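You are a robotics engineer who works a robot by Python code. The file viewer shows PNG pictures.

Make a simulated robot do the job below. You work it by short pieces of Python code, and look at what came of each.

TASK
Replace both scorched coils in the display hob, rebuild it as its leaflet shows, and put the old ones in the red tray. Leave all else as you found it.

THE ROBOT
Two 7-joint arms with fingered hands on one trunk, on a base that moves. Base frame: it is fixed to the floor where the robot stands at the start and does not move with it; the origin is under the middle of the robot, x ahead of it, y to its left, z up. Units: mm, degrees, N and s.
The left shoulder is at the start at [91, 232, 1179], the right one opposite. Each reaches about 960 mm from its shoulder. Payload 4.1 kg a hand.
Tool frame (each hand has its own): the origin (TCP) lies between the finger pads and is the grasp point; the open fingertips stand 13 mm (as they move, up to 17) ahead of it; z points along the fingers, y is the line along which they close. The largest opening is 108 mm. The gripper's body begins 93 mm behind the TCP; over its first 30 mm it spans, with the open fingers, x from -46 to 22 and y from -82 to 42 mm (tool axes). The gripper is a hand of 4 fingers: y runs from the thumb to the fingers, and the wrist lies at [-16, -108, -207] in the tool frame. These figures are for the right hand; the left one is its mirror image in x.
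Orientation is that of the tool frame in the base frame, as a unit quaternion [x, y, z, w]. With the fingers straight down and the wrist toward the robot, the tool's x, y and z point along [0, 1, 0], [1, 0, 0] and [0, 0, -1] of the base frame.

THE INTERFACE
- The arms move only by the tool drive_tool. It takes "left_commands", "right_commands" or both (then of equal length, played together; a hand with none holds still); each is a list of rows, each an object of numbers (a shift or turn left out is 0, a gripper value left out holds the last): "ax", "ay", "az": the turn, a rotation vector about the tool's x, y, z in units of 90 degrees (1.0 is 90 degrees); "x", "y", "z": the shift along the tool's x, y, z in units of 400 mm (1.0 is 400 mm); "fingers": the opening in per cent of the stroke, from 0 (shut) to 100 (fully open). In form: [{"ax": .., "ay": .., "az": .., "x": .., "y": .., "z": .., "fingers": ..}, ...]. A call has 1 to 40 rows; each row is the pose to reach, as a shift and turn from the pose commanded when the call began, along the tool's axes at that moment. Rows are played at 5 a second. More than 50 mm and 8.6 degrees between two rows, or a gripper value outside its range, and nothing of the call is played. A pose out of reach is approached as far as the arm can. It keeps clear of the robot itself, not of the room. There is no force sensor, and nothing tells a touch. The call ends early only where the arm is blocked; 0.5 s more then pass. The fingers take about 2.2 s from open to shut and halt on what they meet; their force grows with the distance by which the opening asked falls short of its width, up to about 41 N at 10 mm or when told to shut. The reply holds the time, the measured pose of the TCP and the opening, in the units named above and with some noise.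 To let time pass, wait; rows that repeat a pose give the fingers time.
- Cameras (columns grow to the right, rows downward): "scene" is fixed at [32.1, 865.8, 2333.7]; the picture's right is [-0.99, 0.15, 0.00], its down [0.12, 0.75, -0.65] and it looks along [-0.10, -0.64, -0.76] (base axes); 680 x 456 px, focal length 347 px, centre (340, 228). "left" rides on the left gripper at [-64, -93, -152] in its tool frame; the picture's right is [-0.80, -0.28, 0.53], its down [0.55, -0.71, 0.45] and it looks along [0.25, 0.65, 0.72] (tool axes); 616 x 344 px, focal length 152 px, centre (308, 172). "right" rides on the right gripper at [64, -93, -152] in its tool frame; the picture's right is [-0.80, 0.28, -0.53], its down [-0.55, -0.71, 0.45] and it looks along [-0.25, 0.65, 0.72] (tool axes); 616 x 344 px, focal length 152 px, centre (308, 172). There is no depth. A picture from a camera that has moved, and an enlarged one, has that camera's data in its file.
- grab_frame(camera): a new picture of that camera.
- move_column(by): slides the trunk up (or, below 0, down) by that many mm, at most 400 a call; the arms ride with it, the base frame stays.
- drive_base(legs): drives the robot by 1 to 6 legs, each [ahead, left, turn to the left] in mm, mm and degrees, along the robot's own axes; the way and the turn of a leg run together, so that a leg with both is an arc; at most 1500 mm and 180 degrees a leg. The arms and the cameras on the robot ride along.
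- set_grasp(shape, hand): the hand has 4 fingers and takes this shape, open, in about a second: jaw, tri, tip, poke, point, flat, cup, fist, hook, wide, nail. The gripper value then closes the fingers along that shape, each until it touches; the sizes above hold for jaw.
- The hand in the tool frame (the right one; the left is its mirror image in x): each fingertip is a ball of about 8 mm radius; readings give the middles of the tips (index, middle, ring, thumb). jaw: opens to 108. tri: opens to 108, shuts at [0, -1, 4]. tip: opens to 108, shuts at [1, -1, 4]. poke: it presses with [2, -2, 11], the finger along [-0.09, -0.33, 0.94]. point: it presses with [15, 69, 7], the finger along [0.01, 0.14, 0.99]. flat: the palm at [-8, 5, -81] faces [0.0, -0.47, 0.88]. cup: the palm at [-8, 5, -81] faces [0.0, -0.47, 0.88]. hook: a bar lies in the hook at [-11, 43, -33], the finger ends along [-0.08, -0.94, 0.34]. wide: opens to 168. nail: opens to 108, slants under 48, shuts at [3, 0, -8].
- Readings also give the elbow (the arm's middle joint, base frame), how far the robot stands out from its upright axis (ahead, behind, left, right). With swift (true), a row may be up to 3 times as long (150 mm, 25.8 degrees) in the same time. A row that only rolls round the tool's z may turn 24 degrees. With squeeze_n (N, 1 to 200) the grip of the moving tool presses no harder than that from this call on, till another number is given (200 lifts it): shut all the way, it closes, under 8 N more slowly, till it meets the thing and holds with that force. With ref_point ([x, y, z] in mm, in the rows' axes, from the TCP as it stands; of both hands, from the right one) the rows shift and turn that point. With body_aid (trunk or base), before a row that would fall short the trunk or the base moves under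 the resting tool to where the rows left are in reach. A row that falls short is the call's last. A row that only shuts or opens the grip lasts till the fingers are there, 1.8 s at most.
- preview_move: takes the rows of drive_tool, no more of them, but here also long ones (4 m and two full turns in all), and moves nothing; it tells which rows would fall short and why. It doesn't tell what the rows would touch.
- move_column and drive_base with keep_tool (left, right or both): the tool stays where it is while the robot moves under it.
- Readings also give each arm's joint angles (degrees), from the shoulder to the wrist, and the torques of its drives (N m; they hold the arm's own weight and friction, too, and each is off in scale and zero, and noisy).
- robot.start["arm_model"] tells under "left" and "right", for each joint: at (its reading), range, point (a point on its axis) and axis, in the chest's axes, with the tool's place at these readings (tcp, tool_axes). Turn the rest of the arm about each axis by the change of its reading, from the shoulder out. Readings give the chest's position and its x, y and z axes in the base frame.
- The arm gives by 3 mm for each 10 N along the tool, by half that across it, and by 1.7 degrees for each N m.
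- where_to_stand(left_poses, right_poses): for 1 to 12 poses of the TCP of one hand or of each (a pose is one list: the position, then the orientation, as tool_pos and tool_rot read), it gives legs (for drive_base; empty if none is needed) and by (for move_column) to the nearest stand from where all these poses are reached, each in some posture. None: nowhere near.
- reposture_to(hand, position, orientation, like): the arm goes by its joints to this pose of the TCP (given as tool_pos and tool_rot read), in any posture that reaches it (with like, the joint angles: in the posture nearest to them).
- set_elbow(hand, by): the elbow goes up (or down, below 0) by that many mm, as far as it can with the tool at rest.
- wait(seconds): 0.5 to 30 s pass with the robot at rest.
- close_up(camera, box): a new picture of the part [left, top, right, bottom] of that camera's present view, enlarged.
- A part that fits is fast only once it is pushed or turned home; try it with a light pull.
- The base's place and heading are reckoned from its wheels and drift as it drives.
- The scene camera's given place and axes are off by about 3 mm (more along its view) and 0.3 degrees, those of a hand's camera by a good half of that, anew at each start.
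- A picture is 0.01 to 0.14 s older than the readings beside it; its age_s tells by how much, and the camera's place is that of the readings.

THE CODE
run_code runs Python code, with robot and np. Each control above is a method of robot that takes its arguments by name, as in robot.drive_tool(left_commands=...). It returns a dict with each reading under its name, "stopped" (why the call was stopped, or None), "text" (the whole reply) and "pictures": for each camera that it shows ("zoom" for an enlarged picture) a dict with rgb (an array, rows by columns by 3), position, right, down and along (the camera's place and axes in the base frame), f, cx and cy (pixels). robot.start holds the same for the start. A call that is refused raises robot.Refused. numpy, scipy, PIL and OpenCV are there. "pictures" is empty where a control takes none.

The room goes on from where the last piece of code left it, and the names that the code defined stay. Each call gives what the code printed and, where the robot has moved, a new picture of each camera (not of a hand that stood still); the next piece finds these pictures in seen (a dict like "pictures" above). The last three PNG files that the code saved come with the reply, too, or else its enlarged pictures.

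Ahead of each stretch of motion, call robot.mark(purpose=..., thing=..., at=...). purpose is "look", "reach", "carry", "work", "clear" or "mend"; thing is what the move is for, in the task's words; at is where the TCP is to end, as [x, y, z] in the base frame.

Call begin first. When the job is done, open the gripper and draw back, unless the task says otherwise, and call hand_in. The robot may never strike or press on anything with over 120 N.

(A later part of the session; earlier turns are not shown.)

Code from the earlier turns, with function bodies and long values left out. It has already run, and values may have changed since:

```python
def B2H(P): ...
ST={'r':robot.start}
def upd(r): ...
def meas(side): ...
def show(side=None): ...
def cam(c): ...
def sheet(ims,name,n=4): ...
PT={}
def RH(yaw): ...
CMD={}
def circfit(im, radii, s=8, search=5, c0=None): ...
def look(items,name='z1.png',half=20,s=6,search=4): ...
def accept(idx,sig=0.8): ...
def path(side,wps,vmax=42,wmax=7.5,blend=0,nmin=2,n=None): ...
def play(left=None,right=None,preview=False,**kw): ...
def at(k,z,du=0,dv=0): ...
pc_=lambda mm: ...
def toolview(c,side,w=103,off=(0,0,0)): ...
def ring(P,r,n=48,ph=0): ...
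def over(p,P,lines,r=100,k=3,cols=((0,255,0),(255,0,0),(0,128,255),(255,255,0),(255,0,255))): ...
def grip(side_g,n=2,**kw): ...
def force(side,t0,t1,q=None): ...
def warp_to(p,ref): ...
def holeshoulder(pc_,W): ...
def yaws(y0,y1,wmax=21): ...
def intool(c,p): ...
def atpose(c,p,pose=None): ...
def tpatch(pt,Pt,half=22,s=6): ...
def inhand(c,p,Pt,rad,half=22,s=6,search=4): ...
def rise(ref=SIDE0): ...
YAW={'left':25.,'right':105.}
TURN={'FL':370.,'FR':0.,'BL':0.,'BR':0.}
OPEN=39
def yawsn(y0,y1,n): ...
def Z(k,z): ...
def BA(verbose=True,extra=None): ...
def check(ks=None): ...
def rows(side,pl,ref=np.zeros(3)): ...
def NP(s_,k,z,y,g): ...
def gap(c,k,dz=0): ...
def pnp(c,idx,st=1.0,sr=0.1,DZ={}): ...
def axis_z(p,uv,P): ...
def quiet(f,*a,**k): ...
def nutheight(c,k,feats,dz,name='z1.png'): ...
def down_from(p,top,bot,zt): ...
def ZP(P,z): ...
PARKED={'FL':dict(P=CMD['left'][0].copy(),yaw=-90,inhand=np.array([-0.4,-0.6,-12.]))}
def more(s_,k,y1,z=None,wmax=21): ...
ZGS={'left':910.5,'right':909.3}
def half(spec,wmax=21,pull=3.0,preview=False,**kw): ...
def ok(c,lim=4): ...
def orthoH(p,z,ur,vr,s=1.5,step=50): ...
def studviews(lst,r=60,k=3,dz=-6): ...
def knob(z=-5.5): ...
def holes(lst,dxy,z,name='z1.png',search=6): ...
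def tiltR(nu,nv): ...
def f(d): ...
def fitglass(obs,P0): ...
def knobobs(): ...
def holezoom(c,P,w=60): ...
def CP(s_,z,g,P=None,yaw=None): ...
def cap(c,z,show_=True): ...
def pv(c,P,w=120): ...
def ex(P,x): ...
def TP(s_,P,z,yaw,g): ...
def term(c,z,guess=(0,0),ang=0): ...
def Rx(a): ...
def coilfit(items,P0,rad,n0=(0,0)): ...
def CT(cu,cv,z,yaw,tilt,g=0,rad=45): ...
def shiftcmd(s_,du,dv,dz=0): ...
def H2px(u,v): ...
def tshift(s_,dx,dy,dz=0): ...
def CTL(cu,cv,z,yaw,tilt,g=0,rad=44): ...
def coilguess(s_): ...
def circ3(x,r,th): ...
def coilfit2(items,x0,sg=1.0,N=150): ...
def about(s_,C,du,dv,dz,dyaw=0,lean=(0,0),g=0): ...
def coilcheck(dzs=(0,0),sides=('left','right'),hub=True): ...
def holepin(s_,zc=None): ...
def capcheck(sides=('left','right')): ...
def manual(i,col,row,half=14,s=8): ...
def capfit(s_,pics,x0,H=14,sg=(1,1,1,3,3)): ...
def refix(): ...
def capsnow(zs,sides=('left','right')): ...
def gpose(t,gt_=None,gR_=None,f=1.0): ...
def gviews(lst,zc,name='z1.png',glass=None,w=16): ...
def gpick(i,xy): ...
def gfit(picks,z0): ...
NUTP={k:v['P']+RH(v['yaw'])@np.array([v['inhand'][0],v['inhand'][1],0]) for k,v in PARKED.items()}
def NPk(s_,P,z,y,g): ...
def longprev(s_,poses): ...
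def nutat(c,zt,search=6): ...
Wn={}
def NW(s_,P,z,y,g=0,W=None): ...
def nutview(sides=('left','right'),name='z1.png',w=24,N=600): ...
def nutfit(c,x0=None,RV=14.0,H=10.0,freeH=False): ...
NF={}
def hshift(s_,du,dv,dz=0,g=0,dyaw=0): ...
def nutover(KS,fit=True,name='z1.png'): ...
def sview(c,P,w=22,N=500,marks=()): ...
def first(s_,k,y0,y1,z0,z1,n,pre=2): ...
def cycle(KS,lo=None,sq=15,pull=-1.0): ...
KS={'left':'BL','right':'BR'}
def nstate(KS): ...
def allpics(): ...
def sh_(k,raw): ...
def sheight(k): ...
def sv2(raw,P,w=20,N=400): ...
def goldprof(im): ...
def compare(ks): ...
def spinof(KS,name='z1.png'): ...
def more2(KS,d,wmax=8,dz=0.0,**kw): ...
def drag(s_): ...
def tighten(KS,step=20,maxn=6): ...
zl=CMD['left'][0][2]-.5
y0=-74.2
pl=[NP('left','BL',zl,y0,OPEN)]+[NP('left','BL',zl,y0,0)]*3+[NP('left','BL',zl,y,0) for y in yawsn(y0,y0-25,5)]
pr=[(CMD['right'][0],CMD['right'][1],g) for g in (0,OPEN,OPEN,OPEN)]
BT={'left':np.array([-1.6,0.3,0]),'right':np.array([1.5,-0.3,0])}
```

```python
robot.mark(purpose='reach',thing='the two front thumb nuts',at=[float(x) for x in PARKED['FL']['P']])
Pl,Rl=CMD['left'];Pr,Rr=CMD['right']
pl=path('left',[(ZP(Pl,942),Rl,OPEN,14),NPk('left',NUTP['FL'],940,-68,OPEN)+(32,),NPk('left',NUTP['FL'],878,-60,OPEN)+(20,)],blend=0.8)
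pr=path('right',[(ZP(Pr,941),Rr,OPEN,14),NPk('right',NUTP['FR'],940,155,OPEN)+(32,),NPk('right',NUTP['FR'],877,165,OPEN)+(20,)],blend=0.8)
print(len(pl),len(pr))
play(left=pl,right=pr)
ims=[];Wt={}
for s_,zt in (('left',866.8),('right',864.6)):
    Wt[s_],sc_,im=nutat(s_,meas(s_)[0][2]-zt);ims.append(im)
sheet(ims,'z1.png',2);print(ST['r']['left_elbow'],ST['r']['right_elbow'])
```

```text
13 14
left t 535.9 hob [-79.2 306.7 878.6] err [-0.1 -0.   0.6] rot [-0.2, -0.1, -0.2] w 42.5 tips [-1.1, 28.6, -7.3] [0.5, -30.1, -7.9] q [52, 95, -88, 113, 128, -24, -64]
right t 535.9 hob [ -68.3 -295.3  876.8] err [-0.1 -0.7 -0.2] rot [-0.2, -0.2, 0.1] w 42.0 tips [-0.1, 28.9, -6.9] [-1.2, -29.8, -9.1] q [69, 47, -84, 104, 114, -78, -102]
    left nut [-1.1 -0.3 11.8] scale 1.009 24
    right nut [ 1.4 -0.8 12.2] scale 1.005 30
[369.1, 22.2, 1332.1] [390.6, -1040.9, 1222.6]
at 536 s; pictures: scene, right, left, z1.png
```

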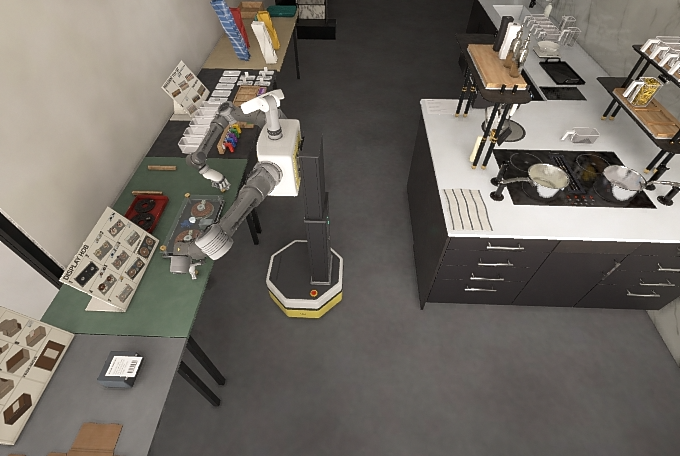

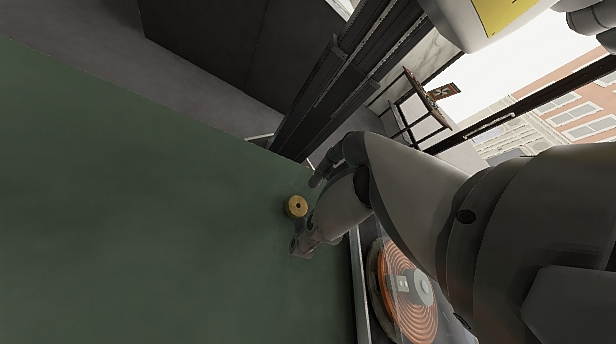

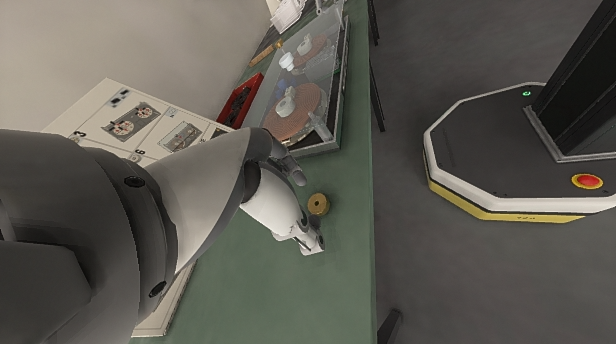

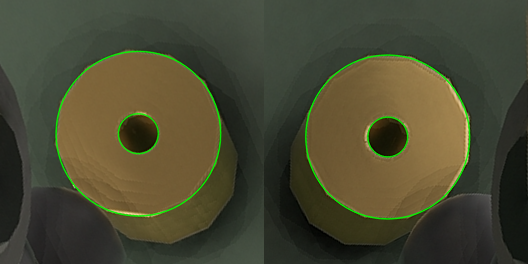

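```python
upd(robot.set_elbow(hand='left',by=-130));show('left');print(ST['r']['left_elbow'])
for s_,k,zt in (('left','FL',866.8),('right','FR',864.6)):
    Wt[s_],sc_,im=nutat(s_,meas(s_)[0][2]-zt);P,R=meas(s_);NUTP[k]=P+R@np.array([Wt[s_][0],Wt[s_][1],0]);print(B2H(NUTP[k]))
play(left=path('left',[NPk('left',NUTP['FL'],855.0,-60,OPEN)+(8,)]),right=path('right',[NPk('right',NUTP['FR'],852.5,165,OPEN)+(8,)]))
KS={'left':'FL','right':'FR'}
spinof(KS)
```

```text
left t 537.8 hob [-79.2 307.  878.3] yaw -60.2 tilt [0.06, -0.34] w 42.5 q [-1.0, 80.0, -20.0, 113.0, 99.0, -46.0, -46.0] tips [[-1.1, 28.6, -7.3], [8.8, -4.0, -51.5], [27.3, -7.2, -59.5], [0.5, -30.1, -7.9]]
[289.8, 43.4, 1208.1]
    left nut [-1.3 -0.1 11.5] scale 1.008 24
[-80.4 306.4 878.3]
    right nut [ 1.5 -1.4 12.4] scale 1.006 30
[ -67.7 -296.9  877. ]
left t 539.1 hob [-78.9 305.4 854.4] err [ 0.2 -2.1 -0.6] rot [-0.2, -0.1, -0.2] w 42.5 tips [-1.1, 28.6, -7.3] [0.5, -30.1, -7.9] q [0, 78, -22, 111, 97, -45, -48]
right t 539.1 hob [ -67.1 -295.6  852.2] err [ 0.5 -0.2 -0.3] rot [-0.2, 0.0, 0.1] w 42.0 tips [-0.1, 28.9, -6.9] [-1.2, -29.8, -9.1] q [66, 45, -84, 102, 111, -78, -104]
    FL in hand [ -0.8  -1.4 -12. ] spin 6.3 flats at 23.5 wrist torque -0.2
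    FR in hand [  0.8  -0.1 -12.1] spin 1.1 flats at 13.9 wrist torque -0.04
at 539 s; pictures: scene, right, left, z1.png
```

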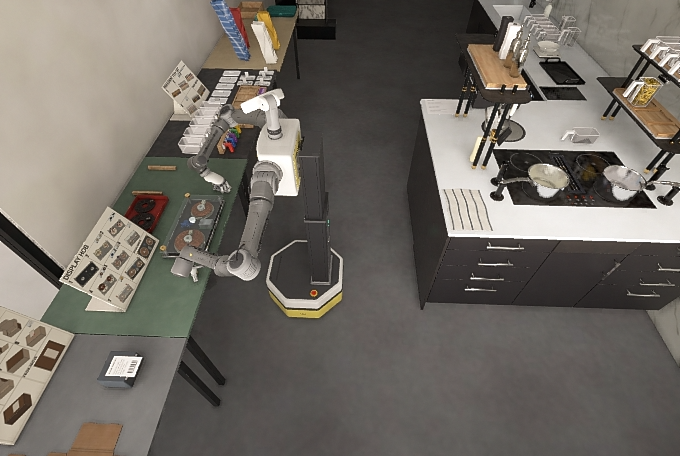

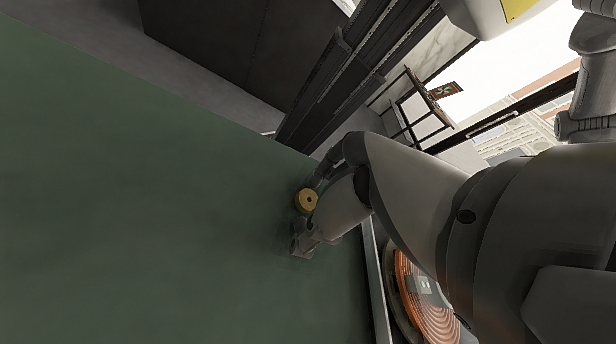

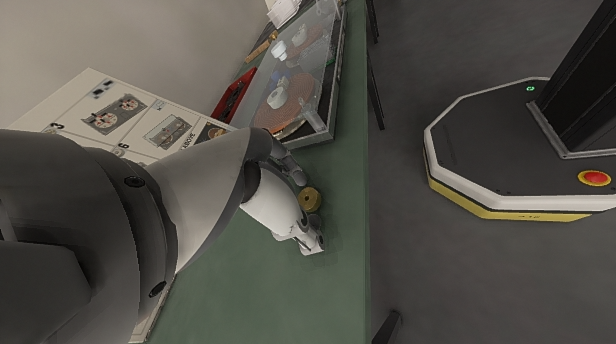

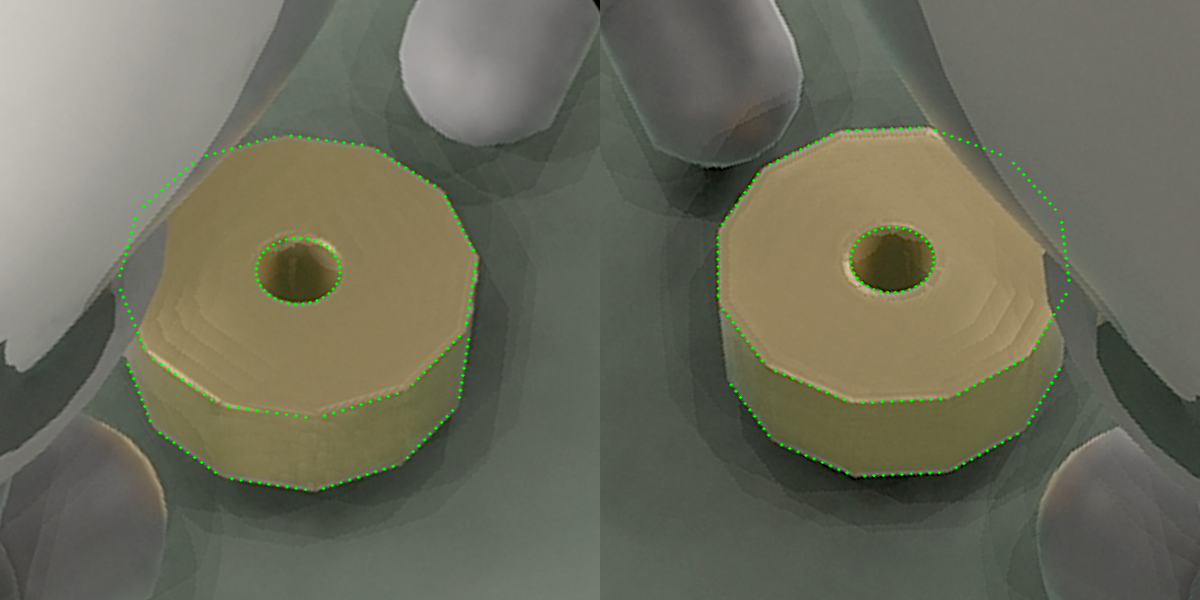

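```python
a=tshift('left',0.3,-1.0);a=(a[0],RH(-65));b=CMD['right']
play(left=[a+(OPEN-2,)]+[a+(0,)]*3,right=[b+(OPEN-2,)]+[b+(0,)]*3,squeeze_n=12)
spinof(KS,'z2.png')
if all(np.hypot(*(NF[s_][0][:2]-BT[s_][:2]))<2.2 for s_ in KS):
    robot.mark(purpose='carry',thing='two thumb nuts onto the front studs',at=[float(x) for x in ZP(PT['sFR'],915)])
    for s_ in KS: Wn[s_]=NF[s_][0][:3].copy()
    Pl,Rl=CMD['left'];Pr,Rr=CMD['right']
    pl=path('left',[(ZP(Pl,866),Rl,0,8),(ZP(Pl,938),RH(-35),0,24),NW('left',PT['sFL'],940,20),NW('left',PT['sFL'],924.5,25)+(8,)],blend=0.8)
    pr=path('right',[(ZP(Pr,864),Rr,0,8),(ZP(Pr,936),RH(195),0,24),NW('right',PT['sFR'],938,250),NW('right',PT['sFR'],922.5,255)+(8,)],blend=0.8)
    play(left=pl,right=pr)
    nutover(KS);cam('scene')
    sheet([sview('scene',ZP(PT['s'+k],918),30,marks=(905.6,919.8,928.1,934)) for k in KS.values()],'z2.png',2)
```

```text
left t 541.4 hob [-79.2 305.  855. ] err [ 0.1 -3.5  0. ] rot [-0.4, 0.1, 0.2] w 22.9 tips [-1.8, 19.2, -7.1] [-0.3, -21.2, -8.8] q [1, 77, -22, 110, 101, -49, -54]
right t 541.4 hob [ -67.1 -295.5  852.3] err [ 0.5 -0.1 -0.2] rot [-0.0, -0.2, 0.1] w 21.4 tips [1.7, 17.7, -8.0] [-0.5, -19.1, -8.9] q [66, 45, -84, 102, 111, -78, -104]
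    FL in hand [ -2.   -1.2 -11.8] spin 4.9 flats at 20.2 wrist torque -0.22
    FR in hand [  1.2  -1.2 -12.2] spin 2.6 flats at 12.5 wrist torque -0.09
left t 545.1 hob [-84.9 198.7 925.8] err [-0.4 -2.7  1.3] rot [-0.3, 0.3, -0.1] w 22.8 tips [-1.9, 18.0, -7.3] [-0.3, -21.2, -8.8] q [1, 52, -29, 140, 9, -96, 74]
right t 545.1 hob [ -86.  -185.6  922.8] err [ 2.7 -0.1  0.3] rot [0.0, 0.1, -0.3] w 21.3 tips [2.2, 18.3, -6.9] [1.1, -20.0, -9.3] q [87, 22, -97, 112, 98, -100, -149]
    left nut top [-2.33, -1.17, -11.26] tilt [0.8 0.3] spin 6.1 H 7.6 bottom [-2.26, -1.37, 2.94] q 6.85 [np.float64(-11.3), np.float64(-11.2), np.float64(-11.0), np.float64(-11.1), np.float64(-11.0), np.float64(-11.2)]
      nut bottom [-85.2 196.1 922.9] stud [-84.8 199.2 919.8]
    right nut top [1.32, -1.07, -12.25] tilt [ 1.7 -0.1] spin 3.2 H 10.8 bottom [1.3, -1.5, 1.94] q 4.16 [np.float64(-12.0), np.float64(-12.2), np.float64(-12.3), np.float64(-10.2), np.float64(-12.3), np.float64(-12.3)]
      nut bottom [ -84.3 -184.5  920.9] stud [ -87.2 -184.7  919.8]
at 545 s; pictures: scene, right, left, z1.png, z2.png
```

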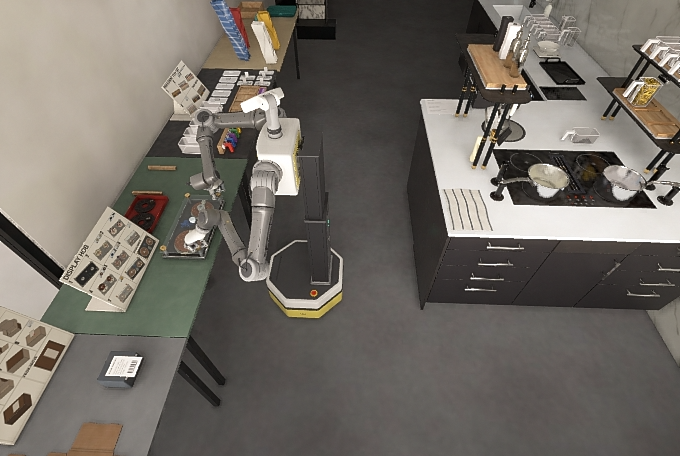

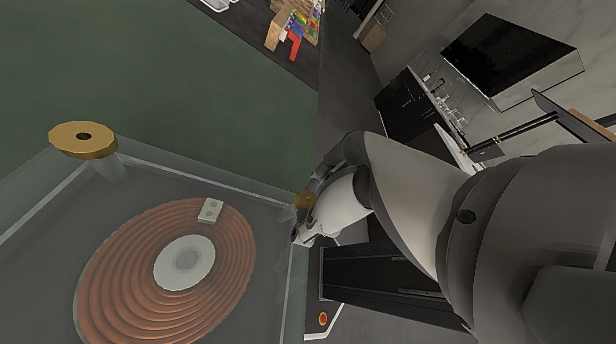

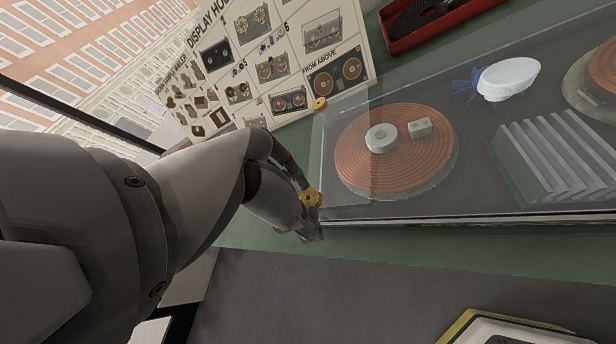

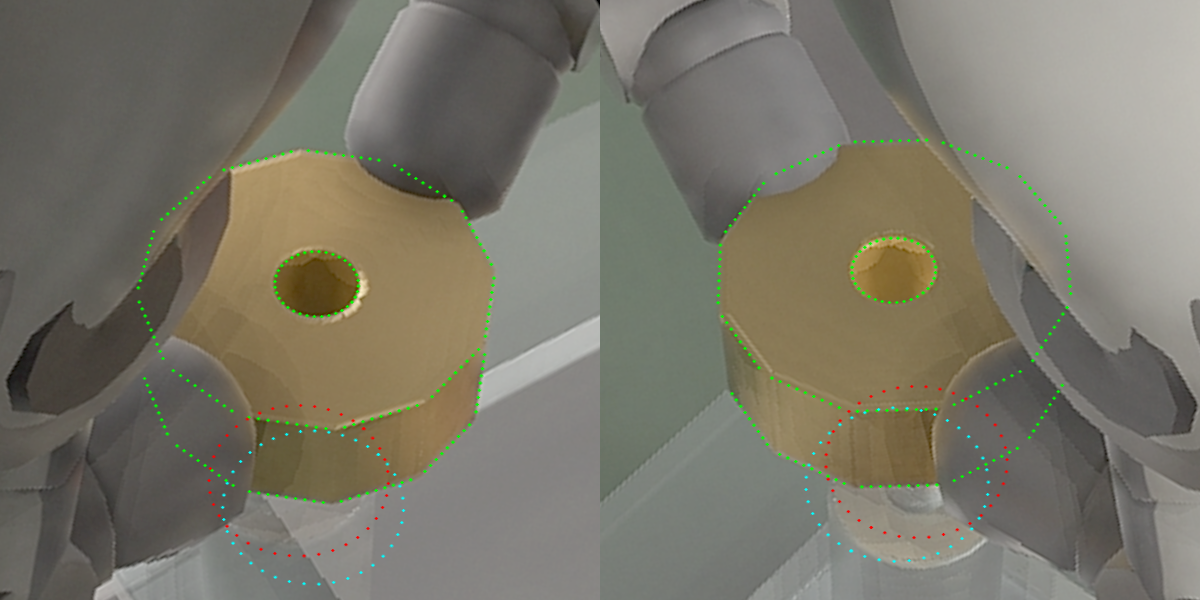

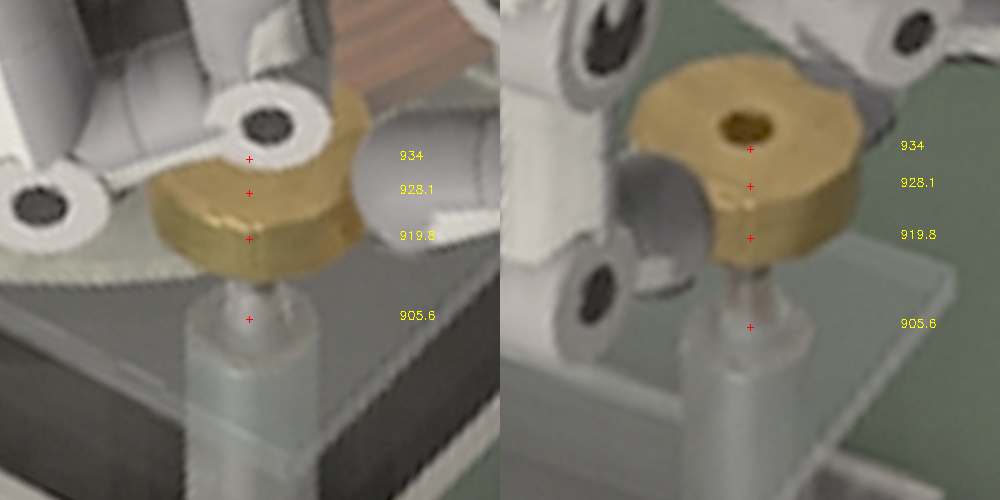

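```python
play(left=[hshift('left',-0.4*f,2.6*f,-1.0*f) for f in (.6,1,1)],right=[hshift('right',-0.6*f,1.0*f,-0.8*f) for f in (.6,1,1)])
nutover(KS);cam('scene')
sheet([sview('scene',ZP(PT['s'+k],918),30,marks=(905.6,919.8,928.1,934)) for k in KS.values()],'z2.png',2)
```

```text
left t 546.2 hob [-84.2 202.  924.5] err [ 0.7 -2.   1. ] rot [-0.3, 0.3, -0.3] w 23.1 tips [-1.9, 18.0, -7.3] [-0.3, -21.2, -8.8] q [1, 52, -28, 140, 9, -95, 74]
right t 546.2 hob [ -88.4 -185.2  921.1] err [ 0.9 -0.6 -0.6] rot [0.0, 0.1, -0.3] w 20.9 tips [2.2, 18.3, -6.9] [1.1, -20.0, -9.3] q [87, 22, -97, 112, 98, -99, -149]
    left nut top [-2.36, -1.24, -11.29] tilt [0.7 0.3] spin 6.3 H 9.3 bottom [-2.29, -1.42, 2.91] q 6.83 [np.float64(-11.2), np.float64(-11.3), np.float64(-11.4), np.float64(-11.3), np.float64(-11.2), np.float64(-11.3)]
      nut bottom [-84.6 199.3 921.6] stud [-84.8 199.2 919.8]
    right nut top [1.21, -1.04, -12.1] tilt [0.6 1.4] spin -1.8 H 9.5 bottom [1.56, -1.19, 2.1] q 4.27 [np.float64(-12.4), np.float64(-11.3), np.float64(-11.5), np.float64(-9.7), np.float64(-12.1), np.float64(-10.9)]
      nut bottom [ -86.6 -184.4  919. ] stud [ -87.2 -184.7  919.8]
at 546 s; pictures: scene, left, z1.png, z2.png
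```

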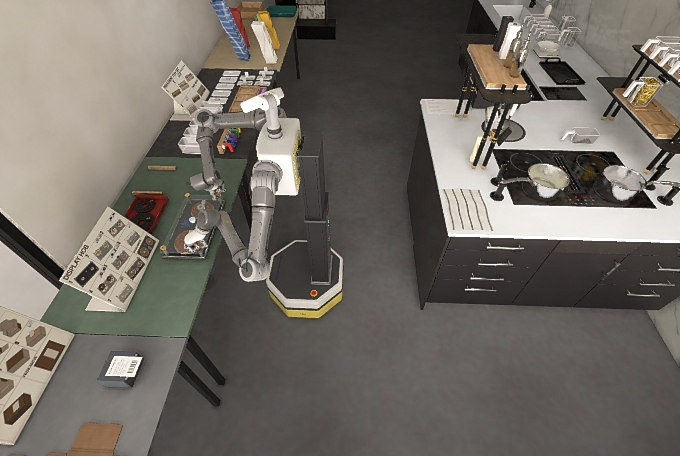

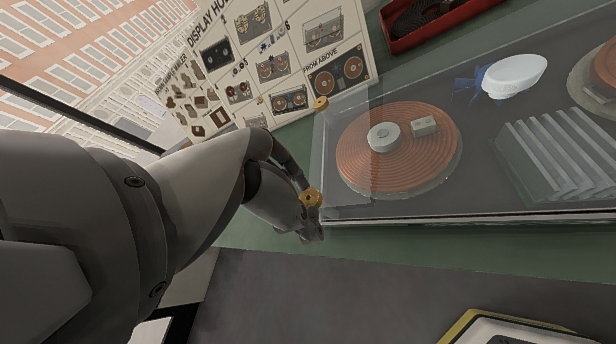

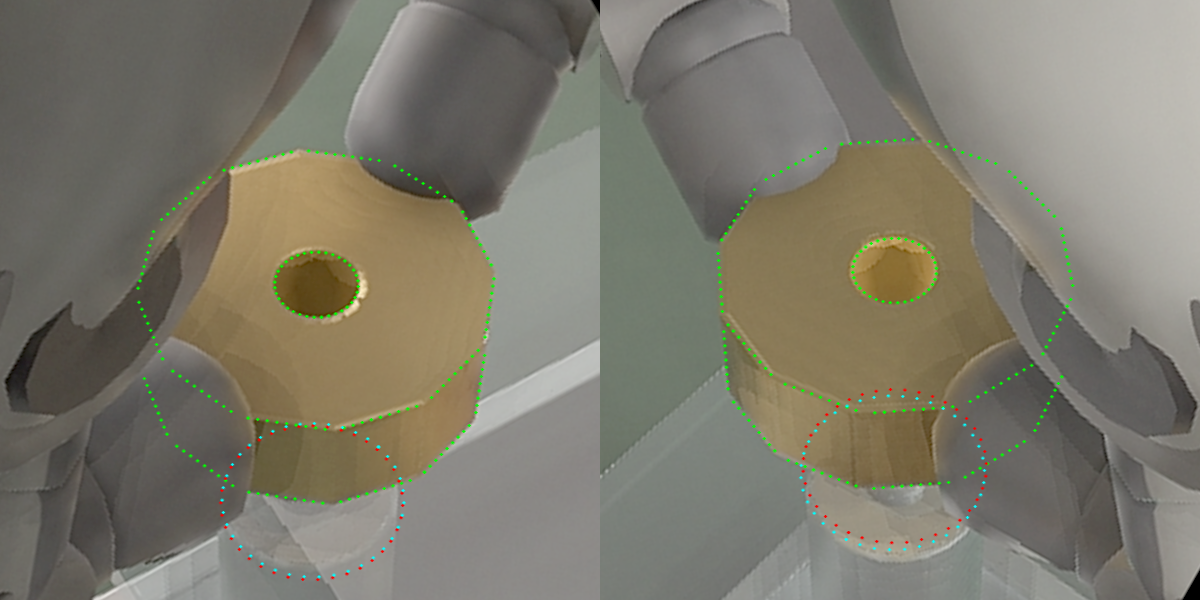

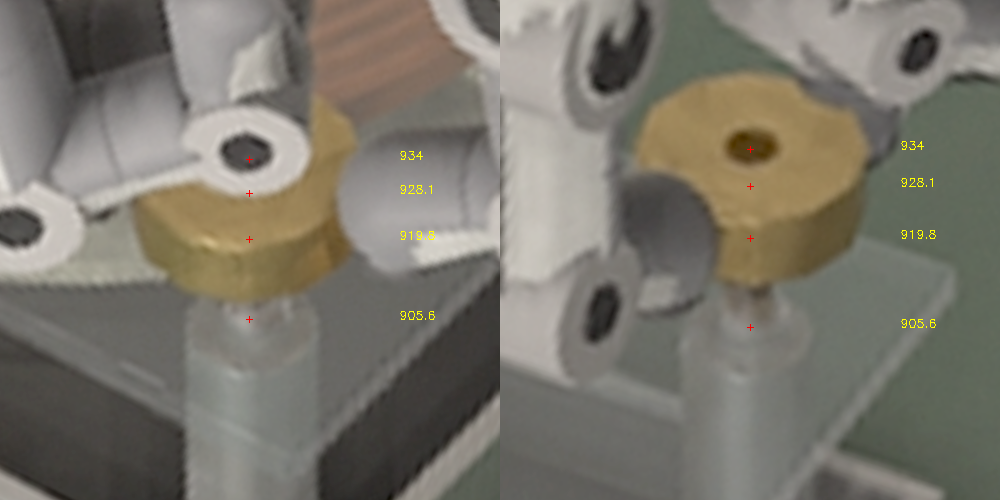

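```python
TQ={s_:ST['r'][s_+'_joint torques'] for s_ in ('left','right')}
play(left=[hshift('left',-0.4,-0.1,-z) for z in (.5,1.3,2.4,3.8,5.3,6.8)],right=[hshift('right',0.2,0.1,-z) for z in (.3,.9,1.8,3,4.3,5.6)])
for s_ in TQ: print(s_,force(s_,TQ[s_],ST['r'][s_+'_joint torques'])[0])
nutover(KS);cam('scene')
sheet([sview('scene',ZP(PT['s'+k],918),30,marks=(905.6,919.8,928.1,934)) for k in KS.values()],'z2.png',2)
```

```text
left t 547.9 hob [-85.1 201.4 916.3] err [ 0.2 -2.5 -0.4] rot [-0.3, 0.3, -0.3] w 23.2 tips [-1.9, 18.0, -7.3] [-0.3, -21.2, -8.8] q [0, 52, -29, 139, 8, -94, 74]
right t 547.9 hob [ -88.7 -183.8  915.4] err [ 0.3  0.6 -0.7] rot [0.0, 0.1, -0.3] w 20.7 tips [3.5, 17.6, -7.2] [-0.2, -19.6, -8.6] q [86, 21, -98, 111, 98, -99, -149]
left [-1.   0.1 -1.4]
right [ 0.2  1.7 -0.9]
    left nut top [-2.62, -1.08, -11.85] tilt [-0.2  0.3] spin 7.3 H 10.2 bottom [-2.55, -1.03, 2.35] q 7.04 [np.float64(-11.9), np.float64(-11.8), np.float64(-11.8), np.float64(-11.8), np.float64(-11.9), np.float64(-11.8)]
      nut bottom [-85.  198.7 914. ] stud [-84.8 199.2 919.8]
    right nut top [1.06, -0.77, -11.33] tilt [-0.7  1. ] spin -1.4 H 10.8 bottom [1.3, -0.6, 2.86] q 4.33 [np.float64(-12.1), np.float64(-11.4), np.float64(-11.3), np.float64(-12.0), np.float64(-12.1), np.float64(-12.1)]
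      nut bottom [ -87.3 -183.6  912.5] stud [ -87.2 -184.7  919.8]
at 548 s; pictures: scene, right, left, z1.png, z2.png
```

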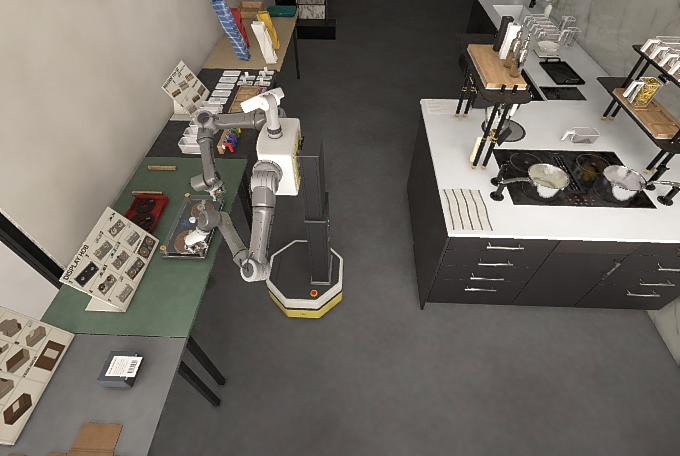

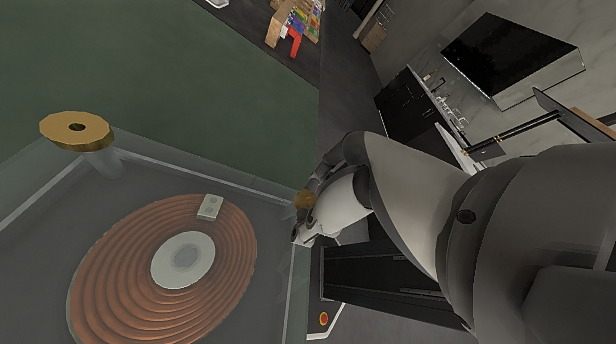

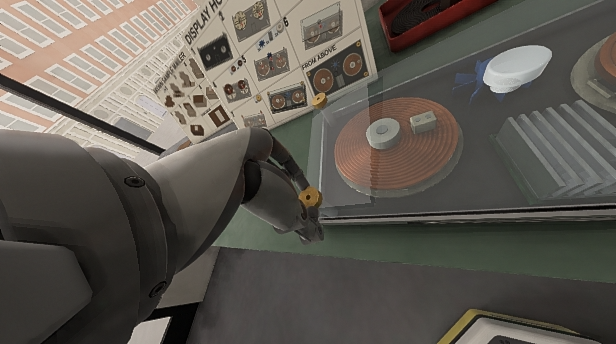

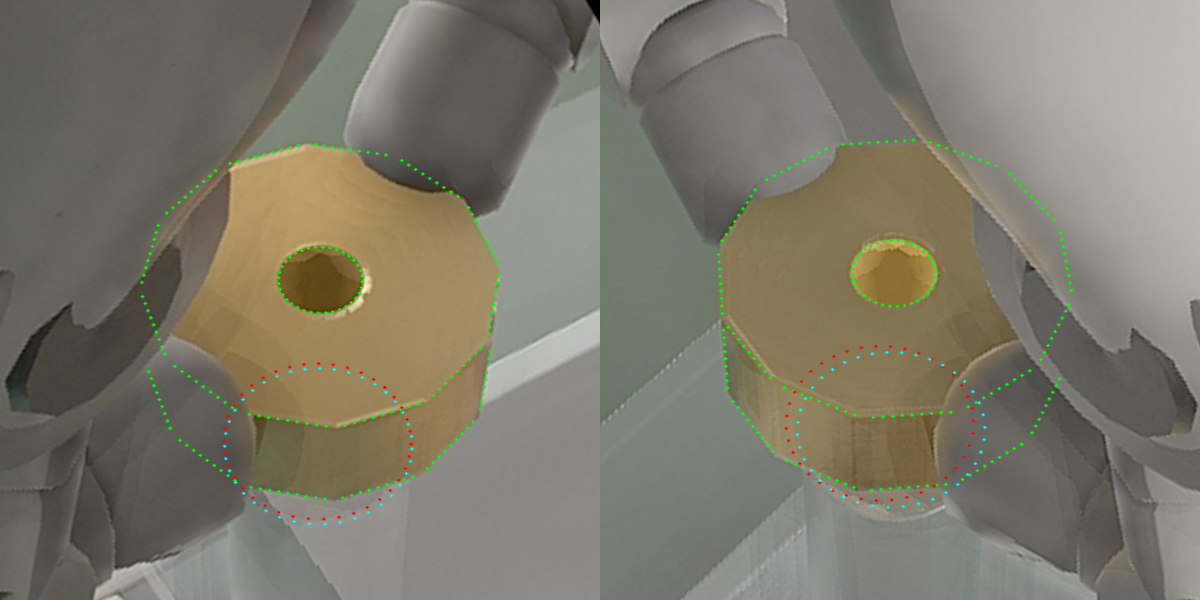

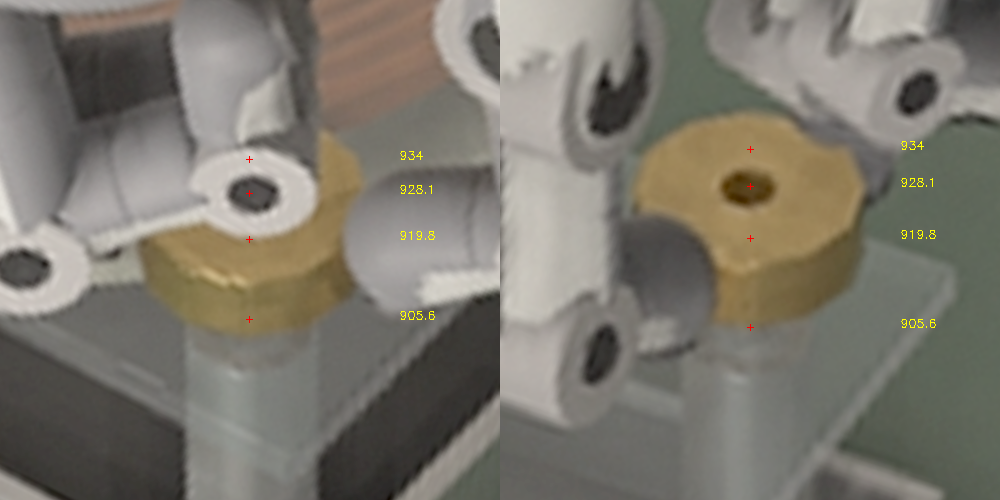

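```python
robot.mark(purpose='work',thing='screw down the two front thumb nuts',at=[float(x) for x in ZP(PT['sFR'],910)])
BT={'left':np.array([-2.0,-0.3,0]),'right':np.array([1.5,-0.5,0])}
pl=first('left','FL',25,-215,914.8,914.0,13,2);pr=first('right','FR',255,15,913.8,913.0,13,2)
play(left=pl,right=pr,squeeze_n=15)
YAW.update(left=-215,right=15);TURN['FL']=TURN['FR']=1510-240
spinof(KS)
for k in KS.values(): sheight(k)
sheet([sview('scene',ZP(PT['s'+k],918),30,marks=(905.6,923.8,928.1)) for k in KS.values()],'z2.png',2)
print([ST['r'][s_+'_elbow'] for s_ in KS])
```

```text
left t 551.4 hob [-86.6 197.5 914.6] err [-0.1 -0.2  0.6] rot [-0.2, 0.3, 0.2] w 21.0 tips [-3.4, 18.0, -7.3] [0.4, -18.5, -9.9] q [64, 65, -83, 120, 96, -102, -145]
right t 551.4 hob [ -86.3 -185.3  914.5] err [0.6 0.7 1.5] rot [0.2, 0.1, -0.2] w 21.4 tips [1.8, 17.7, -7.5] [-0.2, -19.6, -8.6] q [40, 37, -76, 134, 10, -93, 78]
    FL in hand [ -1.9  -0.7 -13.9] spin -9.4 flats at 4.7 wrist torque -0.56
    FR in hand [  1.7  -2.6 -13.4] spin 1.5 flats at 13.3 wrist torque 0.06
    FL above home 2.17 (thread count 3.53) [[96.74, 921.0, -0.75], [98.51, 930.95, 0.75]]
    FR above home 3.37 (thread count 3.53) [[260.96, 927.25, 0.0], [252.89, 927.35, -0.25]]
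[[509.4, -93.3, 1259.8], [308.1, -1011.0, 1051.9]]
at 551 s; pictures: scene, right, left, z1.png, z2.png
```

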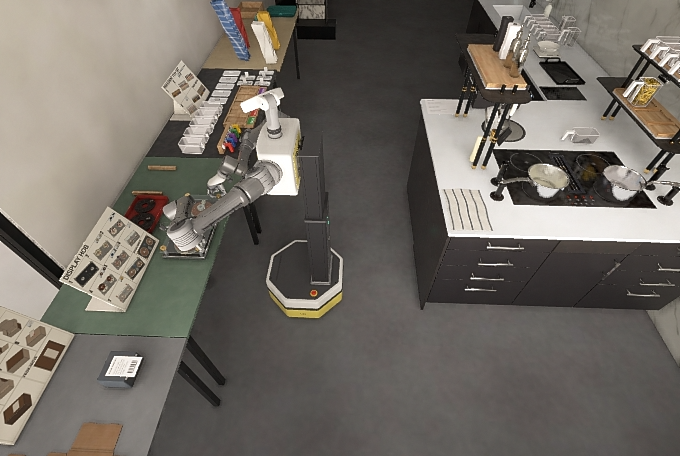

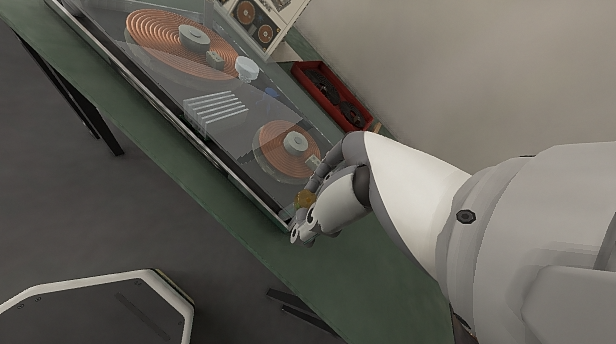

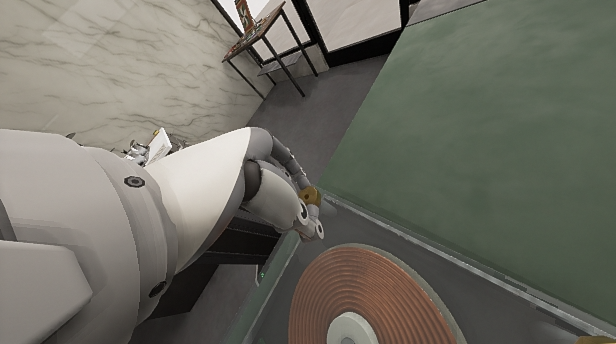

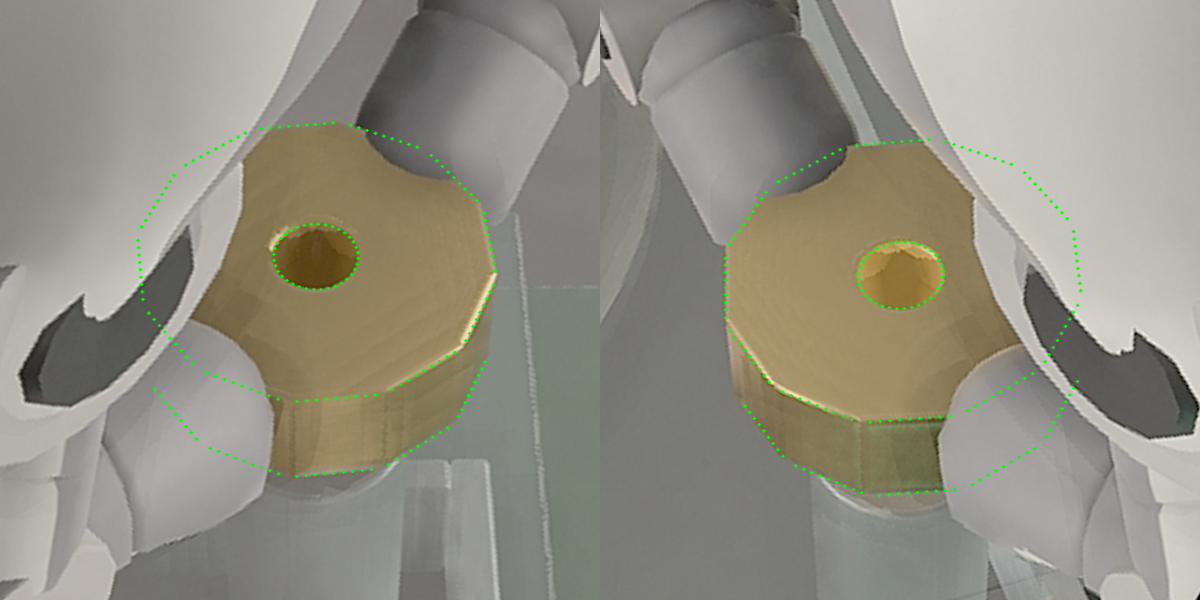

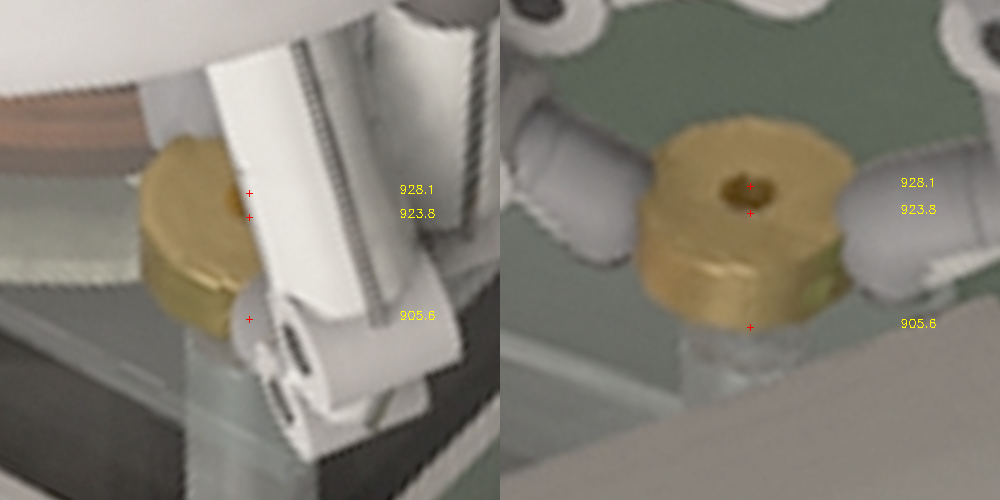

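```python
ZGS['left']=912.2;ZGS['right']=910.4;TURN['FL']=TURN['FR']=1250
def run(nc):
    for i in range(nc):
        if not cycle(KS,pull=-0.8): return False
        spinof(KS);sheight('FR');print('   elbows',[ST['r'][s_+'_elbow'][2] for s_ in KS])
        if any(np.hypot(*(NF[s_][0][:2]-BT[s_][:2]))>3.5 for s_ in KS): return False
    return True
print(run(2))
sheet([sview('scene',ZP(PT['s'+k],918),30,marks=(905.6,923.8,928.1)) for k in KS.values()],'z2.png',2)
```

```text
left t 561.7 hob [-86.1 198.3 913.4] err [ 0.5  0.6 -0.8] rot [-0.4, 0.0, -0.1] w 21.9 tips [-1.3, 17.9, -7.7] [-0.5, -18.7, -9.7] q [65, 65, -85, 120, 95, -100, -146]
right t 561.7 hob [ -86.5 -188.   913.2] err [ 0.4 -2.   0.8] rot [0.3, -0.0, -0.3] w 21.5 tips [2.4, 17.1, -8.1] [-0.6, -19.0, -9.7] q [38, 36, -74, 134, 9, -92, 77]
{'FL': 1010, 'FR': 1010, 'BL': -73, 'BR': -60}
    FL in hand [ -2.2  -0.8 -13.9] spin 12.6 flats at 12.4 wrist torque -0.45
    FR in hand [  1.8  -0.3 -11.5] spin -5.8 flats at 20.5 wrist torque 0.02
    FR above home 2.65 (thread count 2.81) [[242.54, 926.6, 0.0], [243.13, 926.55, 0.0]]
   elbows [1268.8, 1045.3]
left t 572.4 hob [-85.4 197.3 913.7] err [ 1.2 -0.4  0.2] rot [-0.1, 0.4, 0.2] w 22.1 tips [-2.4, 17.5, -8.7] [-1.6, -18.9, -10.3] q [67, 65, -89, 119, 96, -98, -146]
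right t 572.4 hob [ -86.  -186.5  911.6] err [ 0.9 -0.6 -0.1] rot [0.1, 0.2, -0.0] w 21.1 tips [1.6, 16.7, -7.8] [-0.5, -18.7, -8.9] q [38, 36, -76, 133, 9, -92, 78]
{'FL': 770, 'FR': 770, 'BL': -73, 'BR': -60}
    FL in hand [ -2.3  -0.9 -14.8] spin -1.9 flats at 27.1 wrist torque -0.56
    FR in hand [  1.5  -0.4 -11.9] spin 10.1 flats at 4.8 wrist torque -0.07
    FR above home 2.45 (thread count 2.14) [[41.64, 926.1, 0.0], [21.98, 926.65, 0.5]]
   elbows [1279.9, 1051.7]
True
at 572 s; pictures: scene, z1.png, z2.png
```

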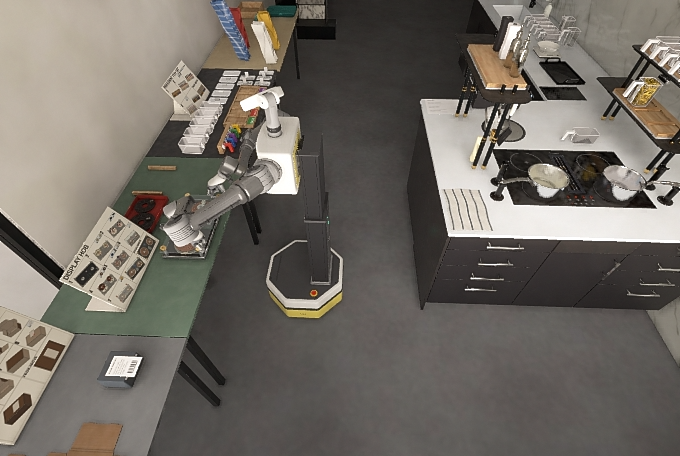

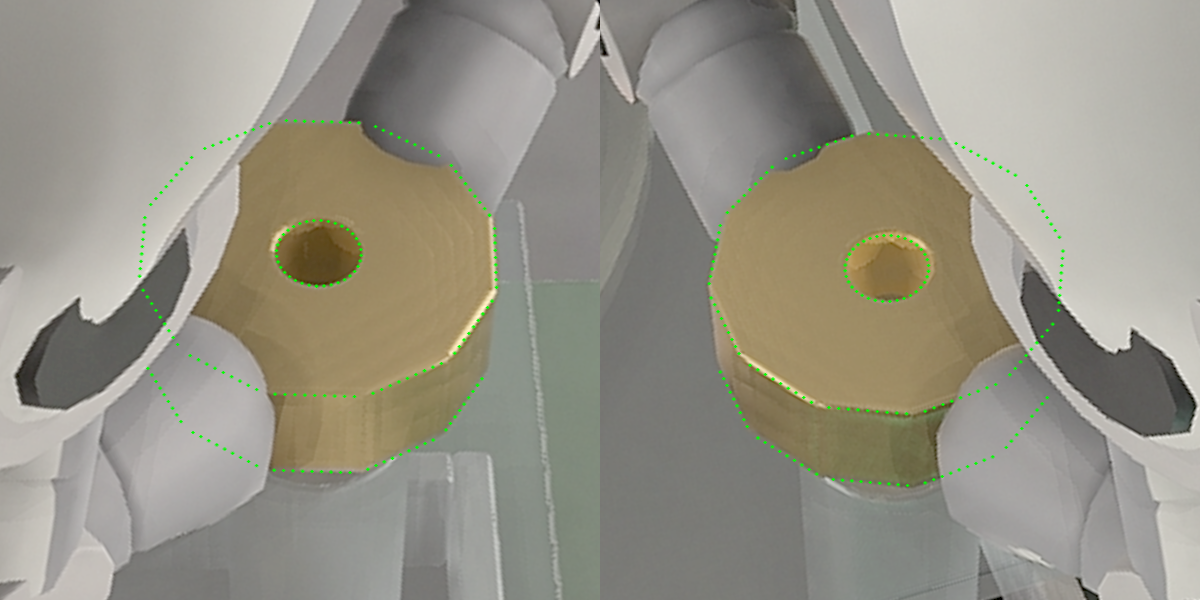

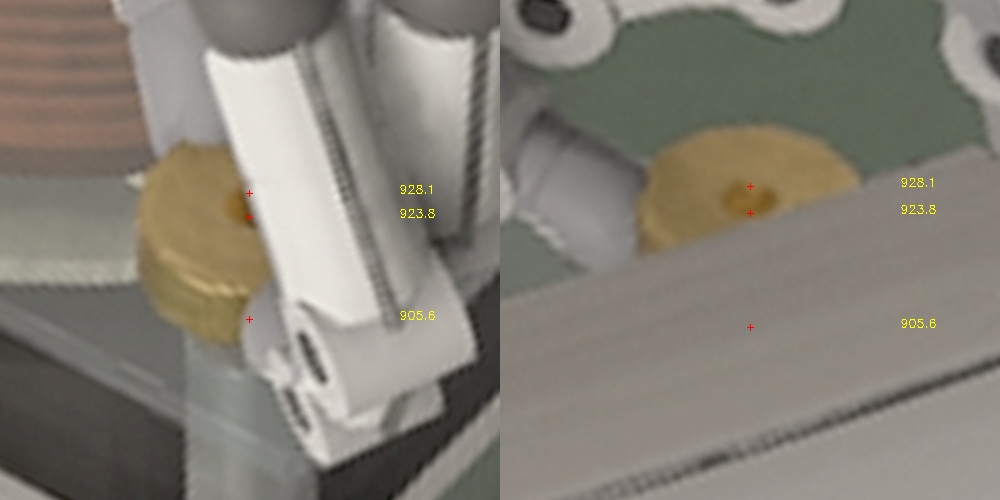

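```python
ZGS['left']=913.3;ZGS['right']=910.6
print(run(3))
sheet([sview('scene',ZP(PT['s'+k],918),30,marks=(905.6,923.8,928.1)) for k in KS.values()],'z2.png',2)
```

```text
left t 582.8 hob [-85.1 198.5 914.2] err [1.4 0.8 0.2] rot [-0.2, 0.0, 0.3] w 21.9 tips [-1.8, 17.5, -8.2] [-1.0, -19.2, -10.0] q [67, 65, -88, 119, 96, -98, -146]
right t 582.8 hob [ -84.6 -185.9  911.6] err [2.3 0.  0.3] rot [0.1, -0.1, -0.1] w 22.8 tips [2.8, 17.1, -8.0] [0.0, -19.0, -9.1] q [37, 36, -75, 134, 8, -92, 76]
{'FL': 530, 'FR': 530, 'BL': -73, 'BR': -60}
    FL in hand [ -1.3  -0.7 -12.8] spin -17.7 flats at 13.0 wrist torque -0.5
    FR in hand [  2.   -0.8 -12.6] spin -5.1 flats at 20.0 wrist torque 0.01
    FR above home 1.45 (thread count 1.47) [[269.26, 925.4, -0.25], [246.0, 925.35, 0.0]]
   elbows [1273.9, 1042.4]
left t 593.2 hob [-85.3 196.6 913.5] err [ 1.2 -1.1  0.2] rot [-0.5, 0.2, 0.2] w 21.1 tips [-2.5, 18.3, -8.7] [-1.5, -18.1, -8.5] q [67, 65, -88, 119, 96, -98, -146]
right t 593.2 hob [ -85.3 -185.2  910.5] err [ 1.6  0.8 -0.1] rot [0.2, 0.1, 0.2] w 22.4 tips [2.9, 16.4, -7.7] [0.1, -20.5, -10.3] q [38, 36, -75, 133, 9, -91, 77]
{'FL': 290, 'FR': 290, 'BL': -73, 'BR': -60}
    FL in hand [ -1.7   0.  -12.8] spin -3.3 flats at 28.5 wrist torque -0.56
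    FR in hand [  1.   -1.7 -12.2] spin 8.4 flats at 6.8 wrist torque -0.03
    FR above home 0.87 (thread count 0.81) [[236.55, 924.75, -0.25], [207.42, 924.85, 0.0]]
   elbows [1277.9, 1047.6]
left t 603.7 hob [-85.3 197.3 912.7] err [ 1.3 -0.4  0.1] rot [-0.5, 0.5, 0.2] w 20.9 tips [-2.6, 17.5, -8.2] [-0.4, -17.6, -8.6] q [67, 65, -88, 119, 96, -98, -146]
right t 603.7 hob [ -85.9 -185.4  911.2] err [1.  0.6 1.3] rot [0.3, -0.0, -0.2] w 22.0 tips [2.2, 17.7, -7.4] [0.0, -20.4, -9.3] q [37, 36, -74, 134, 9, -92, 76]
{'FL': 50, 'FR': 50, 'BL': -73, 'BR': -60}
    FL in hand [ -2.2  -0.6 -13. ] spin -15.2 flats at 10.4 wrist torque -0.52
    FR in hand [  1.8  -0.8 -11.5] spin -4.3 flats at 19.0 wrist torque -0.06
    FR above home 0.27 (thread count 0.14) [[261.83, 924.2, -0.25], [247.57, 924.2, -0.25]]
   elbows [1275.3, 1043.0]
True
at 604 s; pictures: scene, z1.png, z2.png
```

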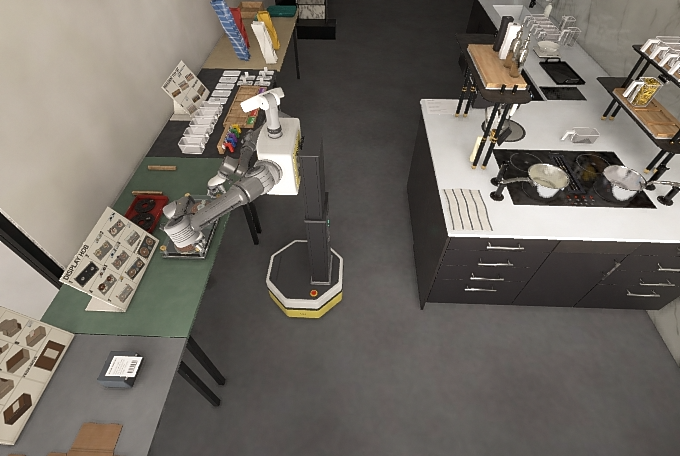

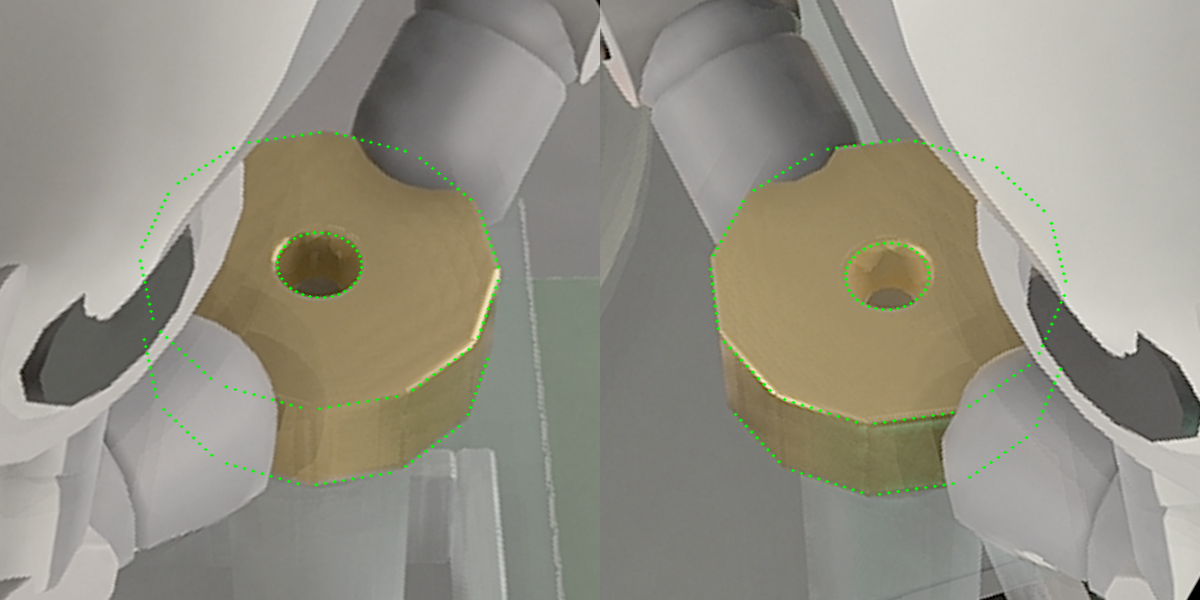

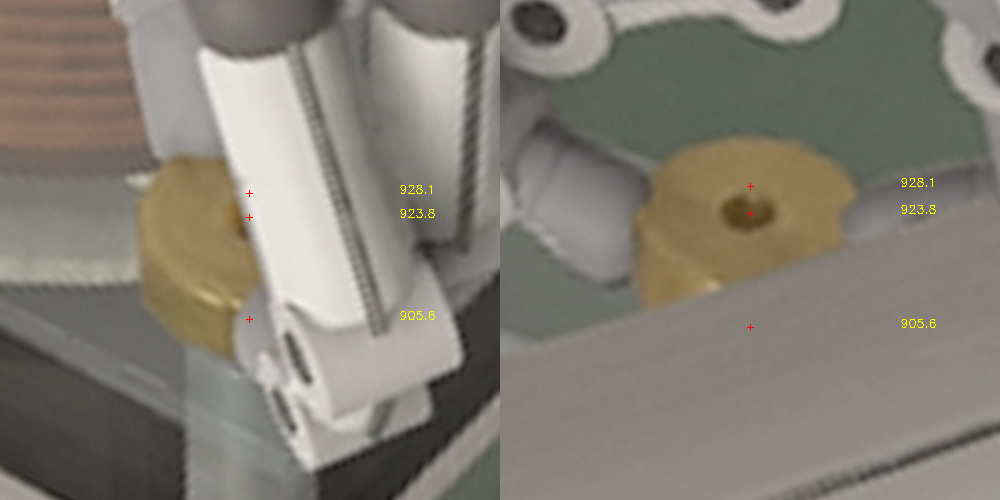

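```python
quiet(half,{'left':('FL','back',10.4),'right':('FR','back',229)})
spinof(KS)
for k in KS.values(): sheight(k)
sheet([sview('scene',ZP(PT['s'+k],918),30,marks=(905.6,923.8,928.1)) for k in KS.values()],'z2.png',2)
```

```text
FL in hand [ -0.6  -0.2 -11.7] spin -0.6 flats at 11.1 wrist torque -0.18
    FR in hand [  0.8   0.2 -11.1] spin 1.5 flats at 17.4 wrist torque -0.01
    FL above home 0.25 (thread count 0.14) [[222.9, 923.65, 0.75], [209.19, 924.45, -0.75]]
    FR above home 0.07 (thread count 0.14) [[211.62, 923.95, -0.75], [194.75, 924.05, -0.75]]
at 609 s; pictures: scene, right, left, z1.png, z2.png
```

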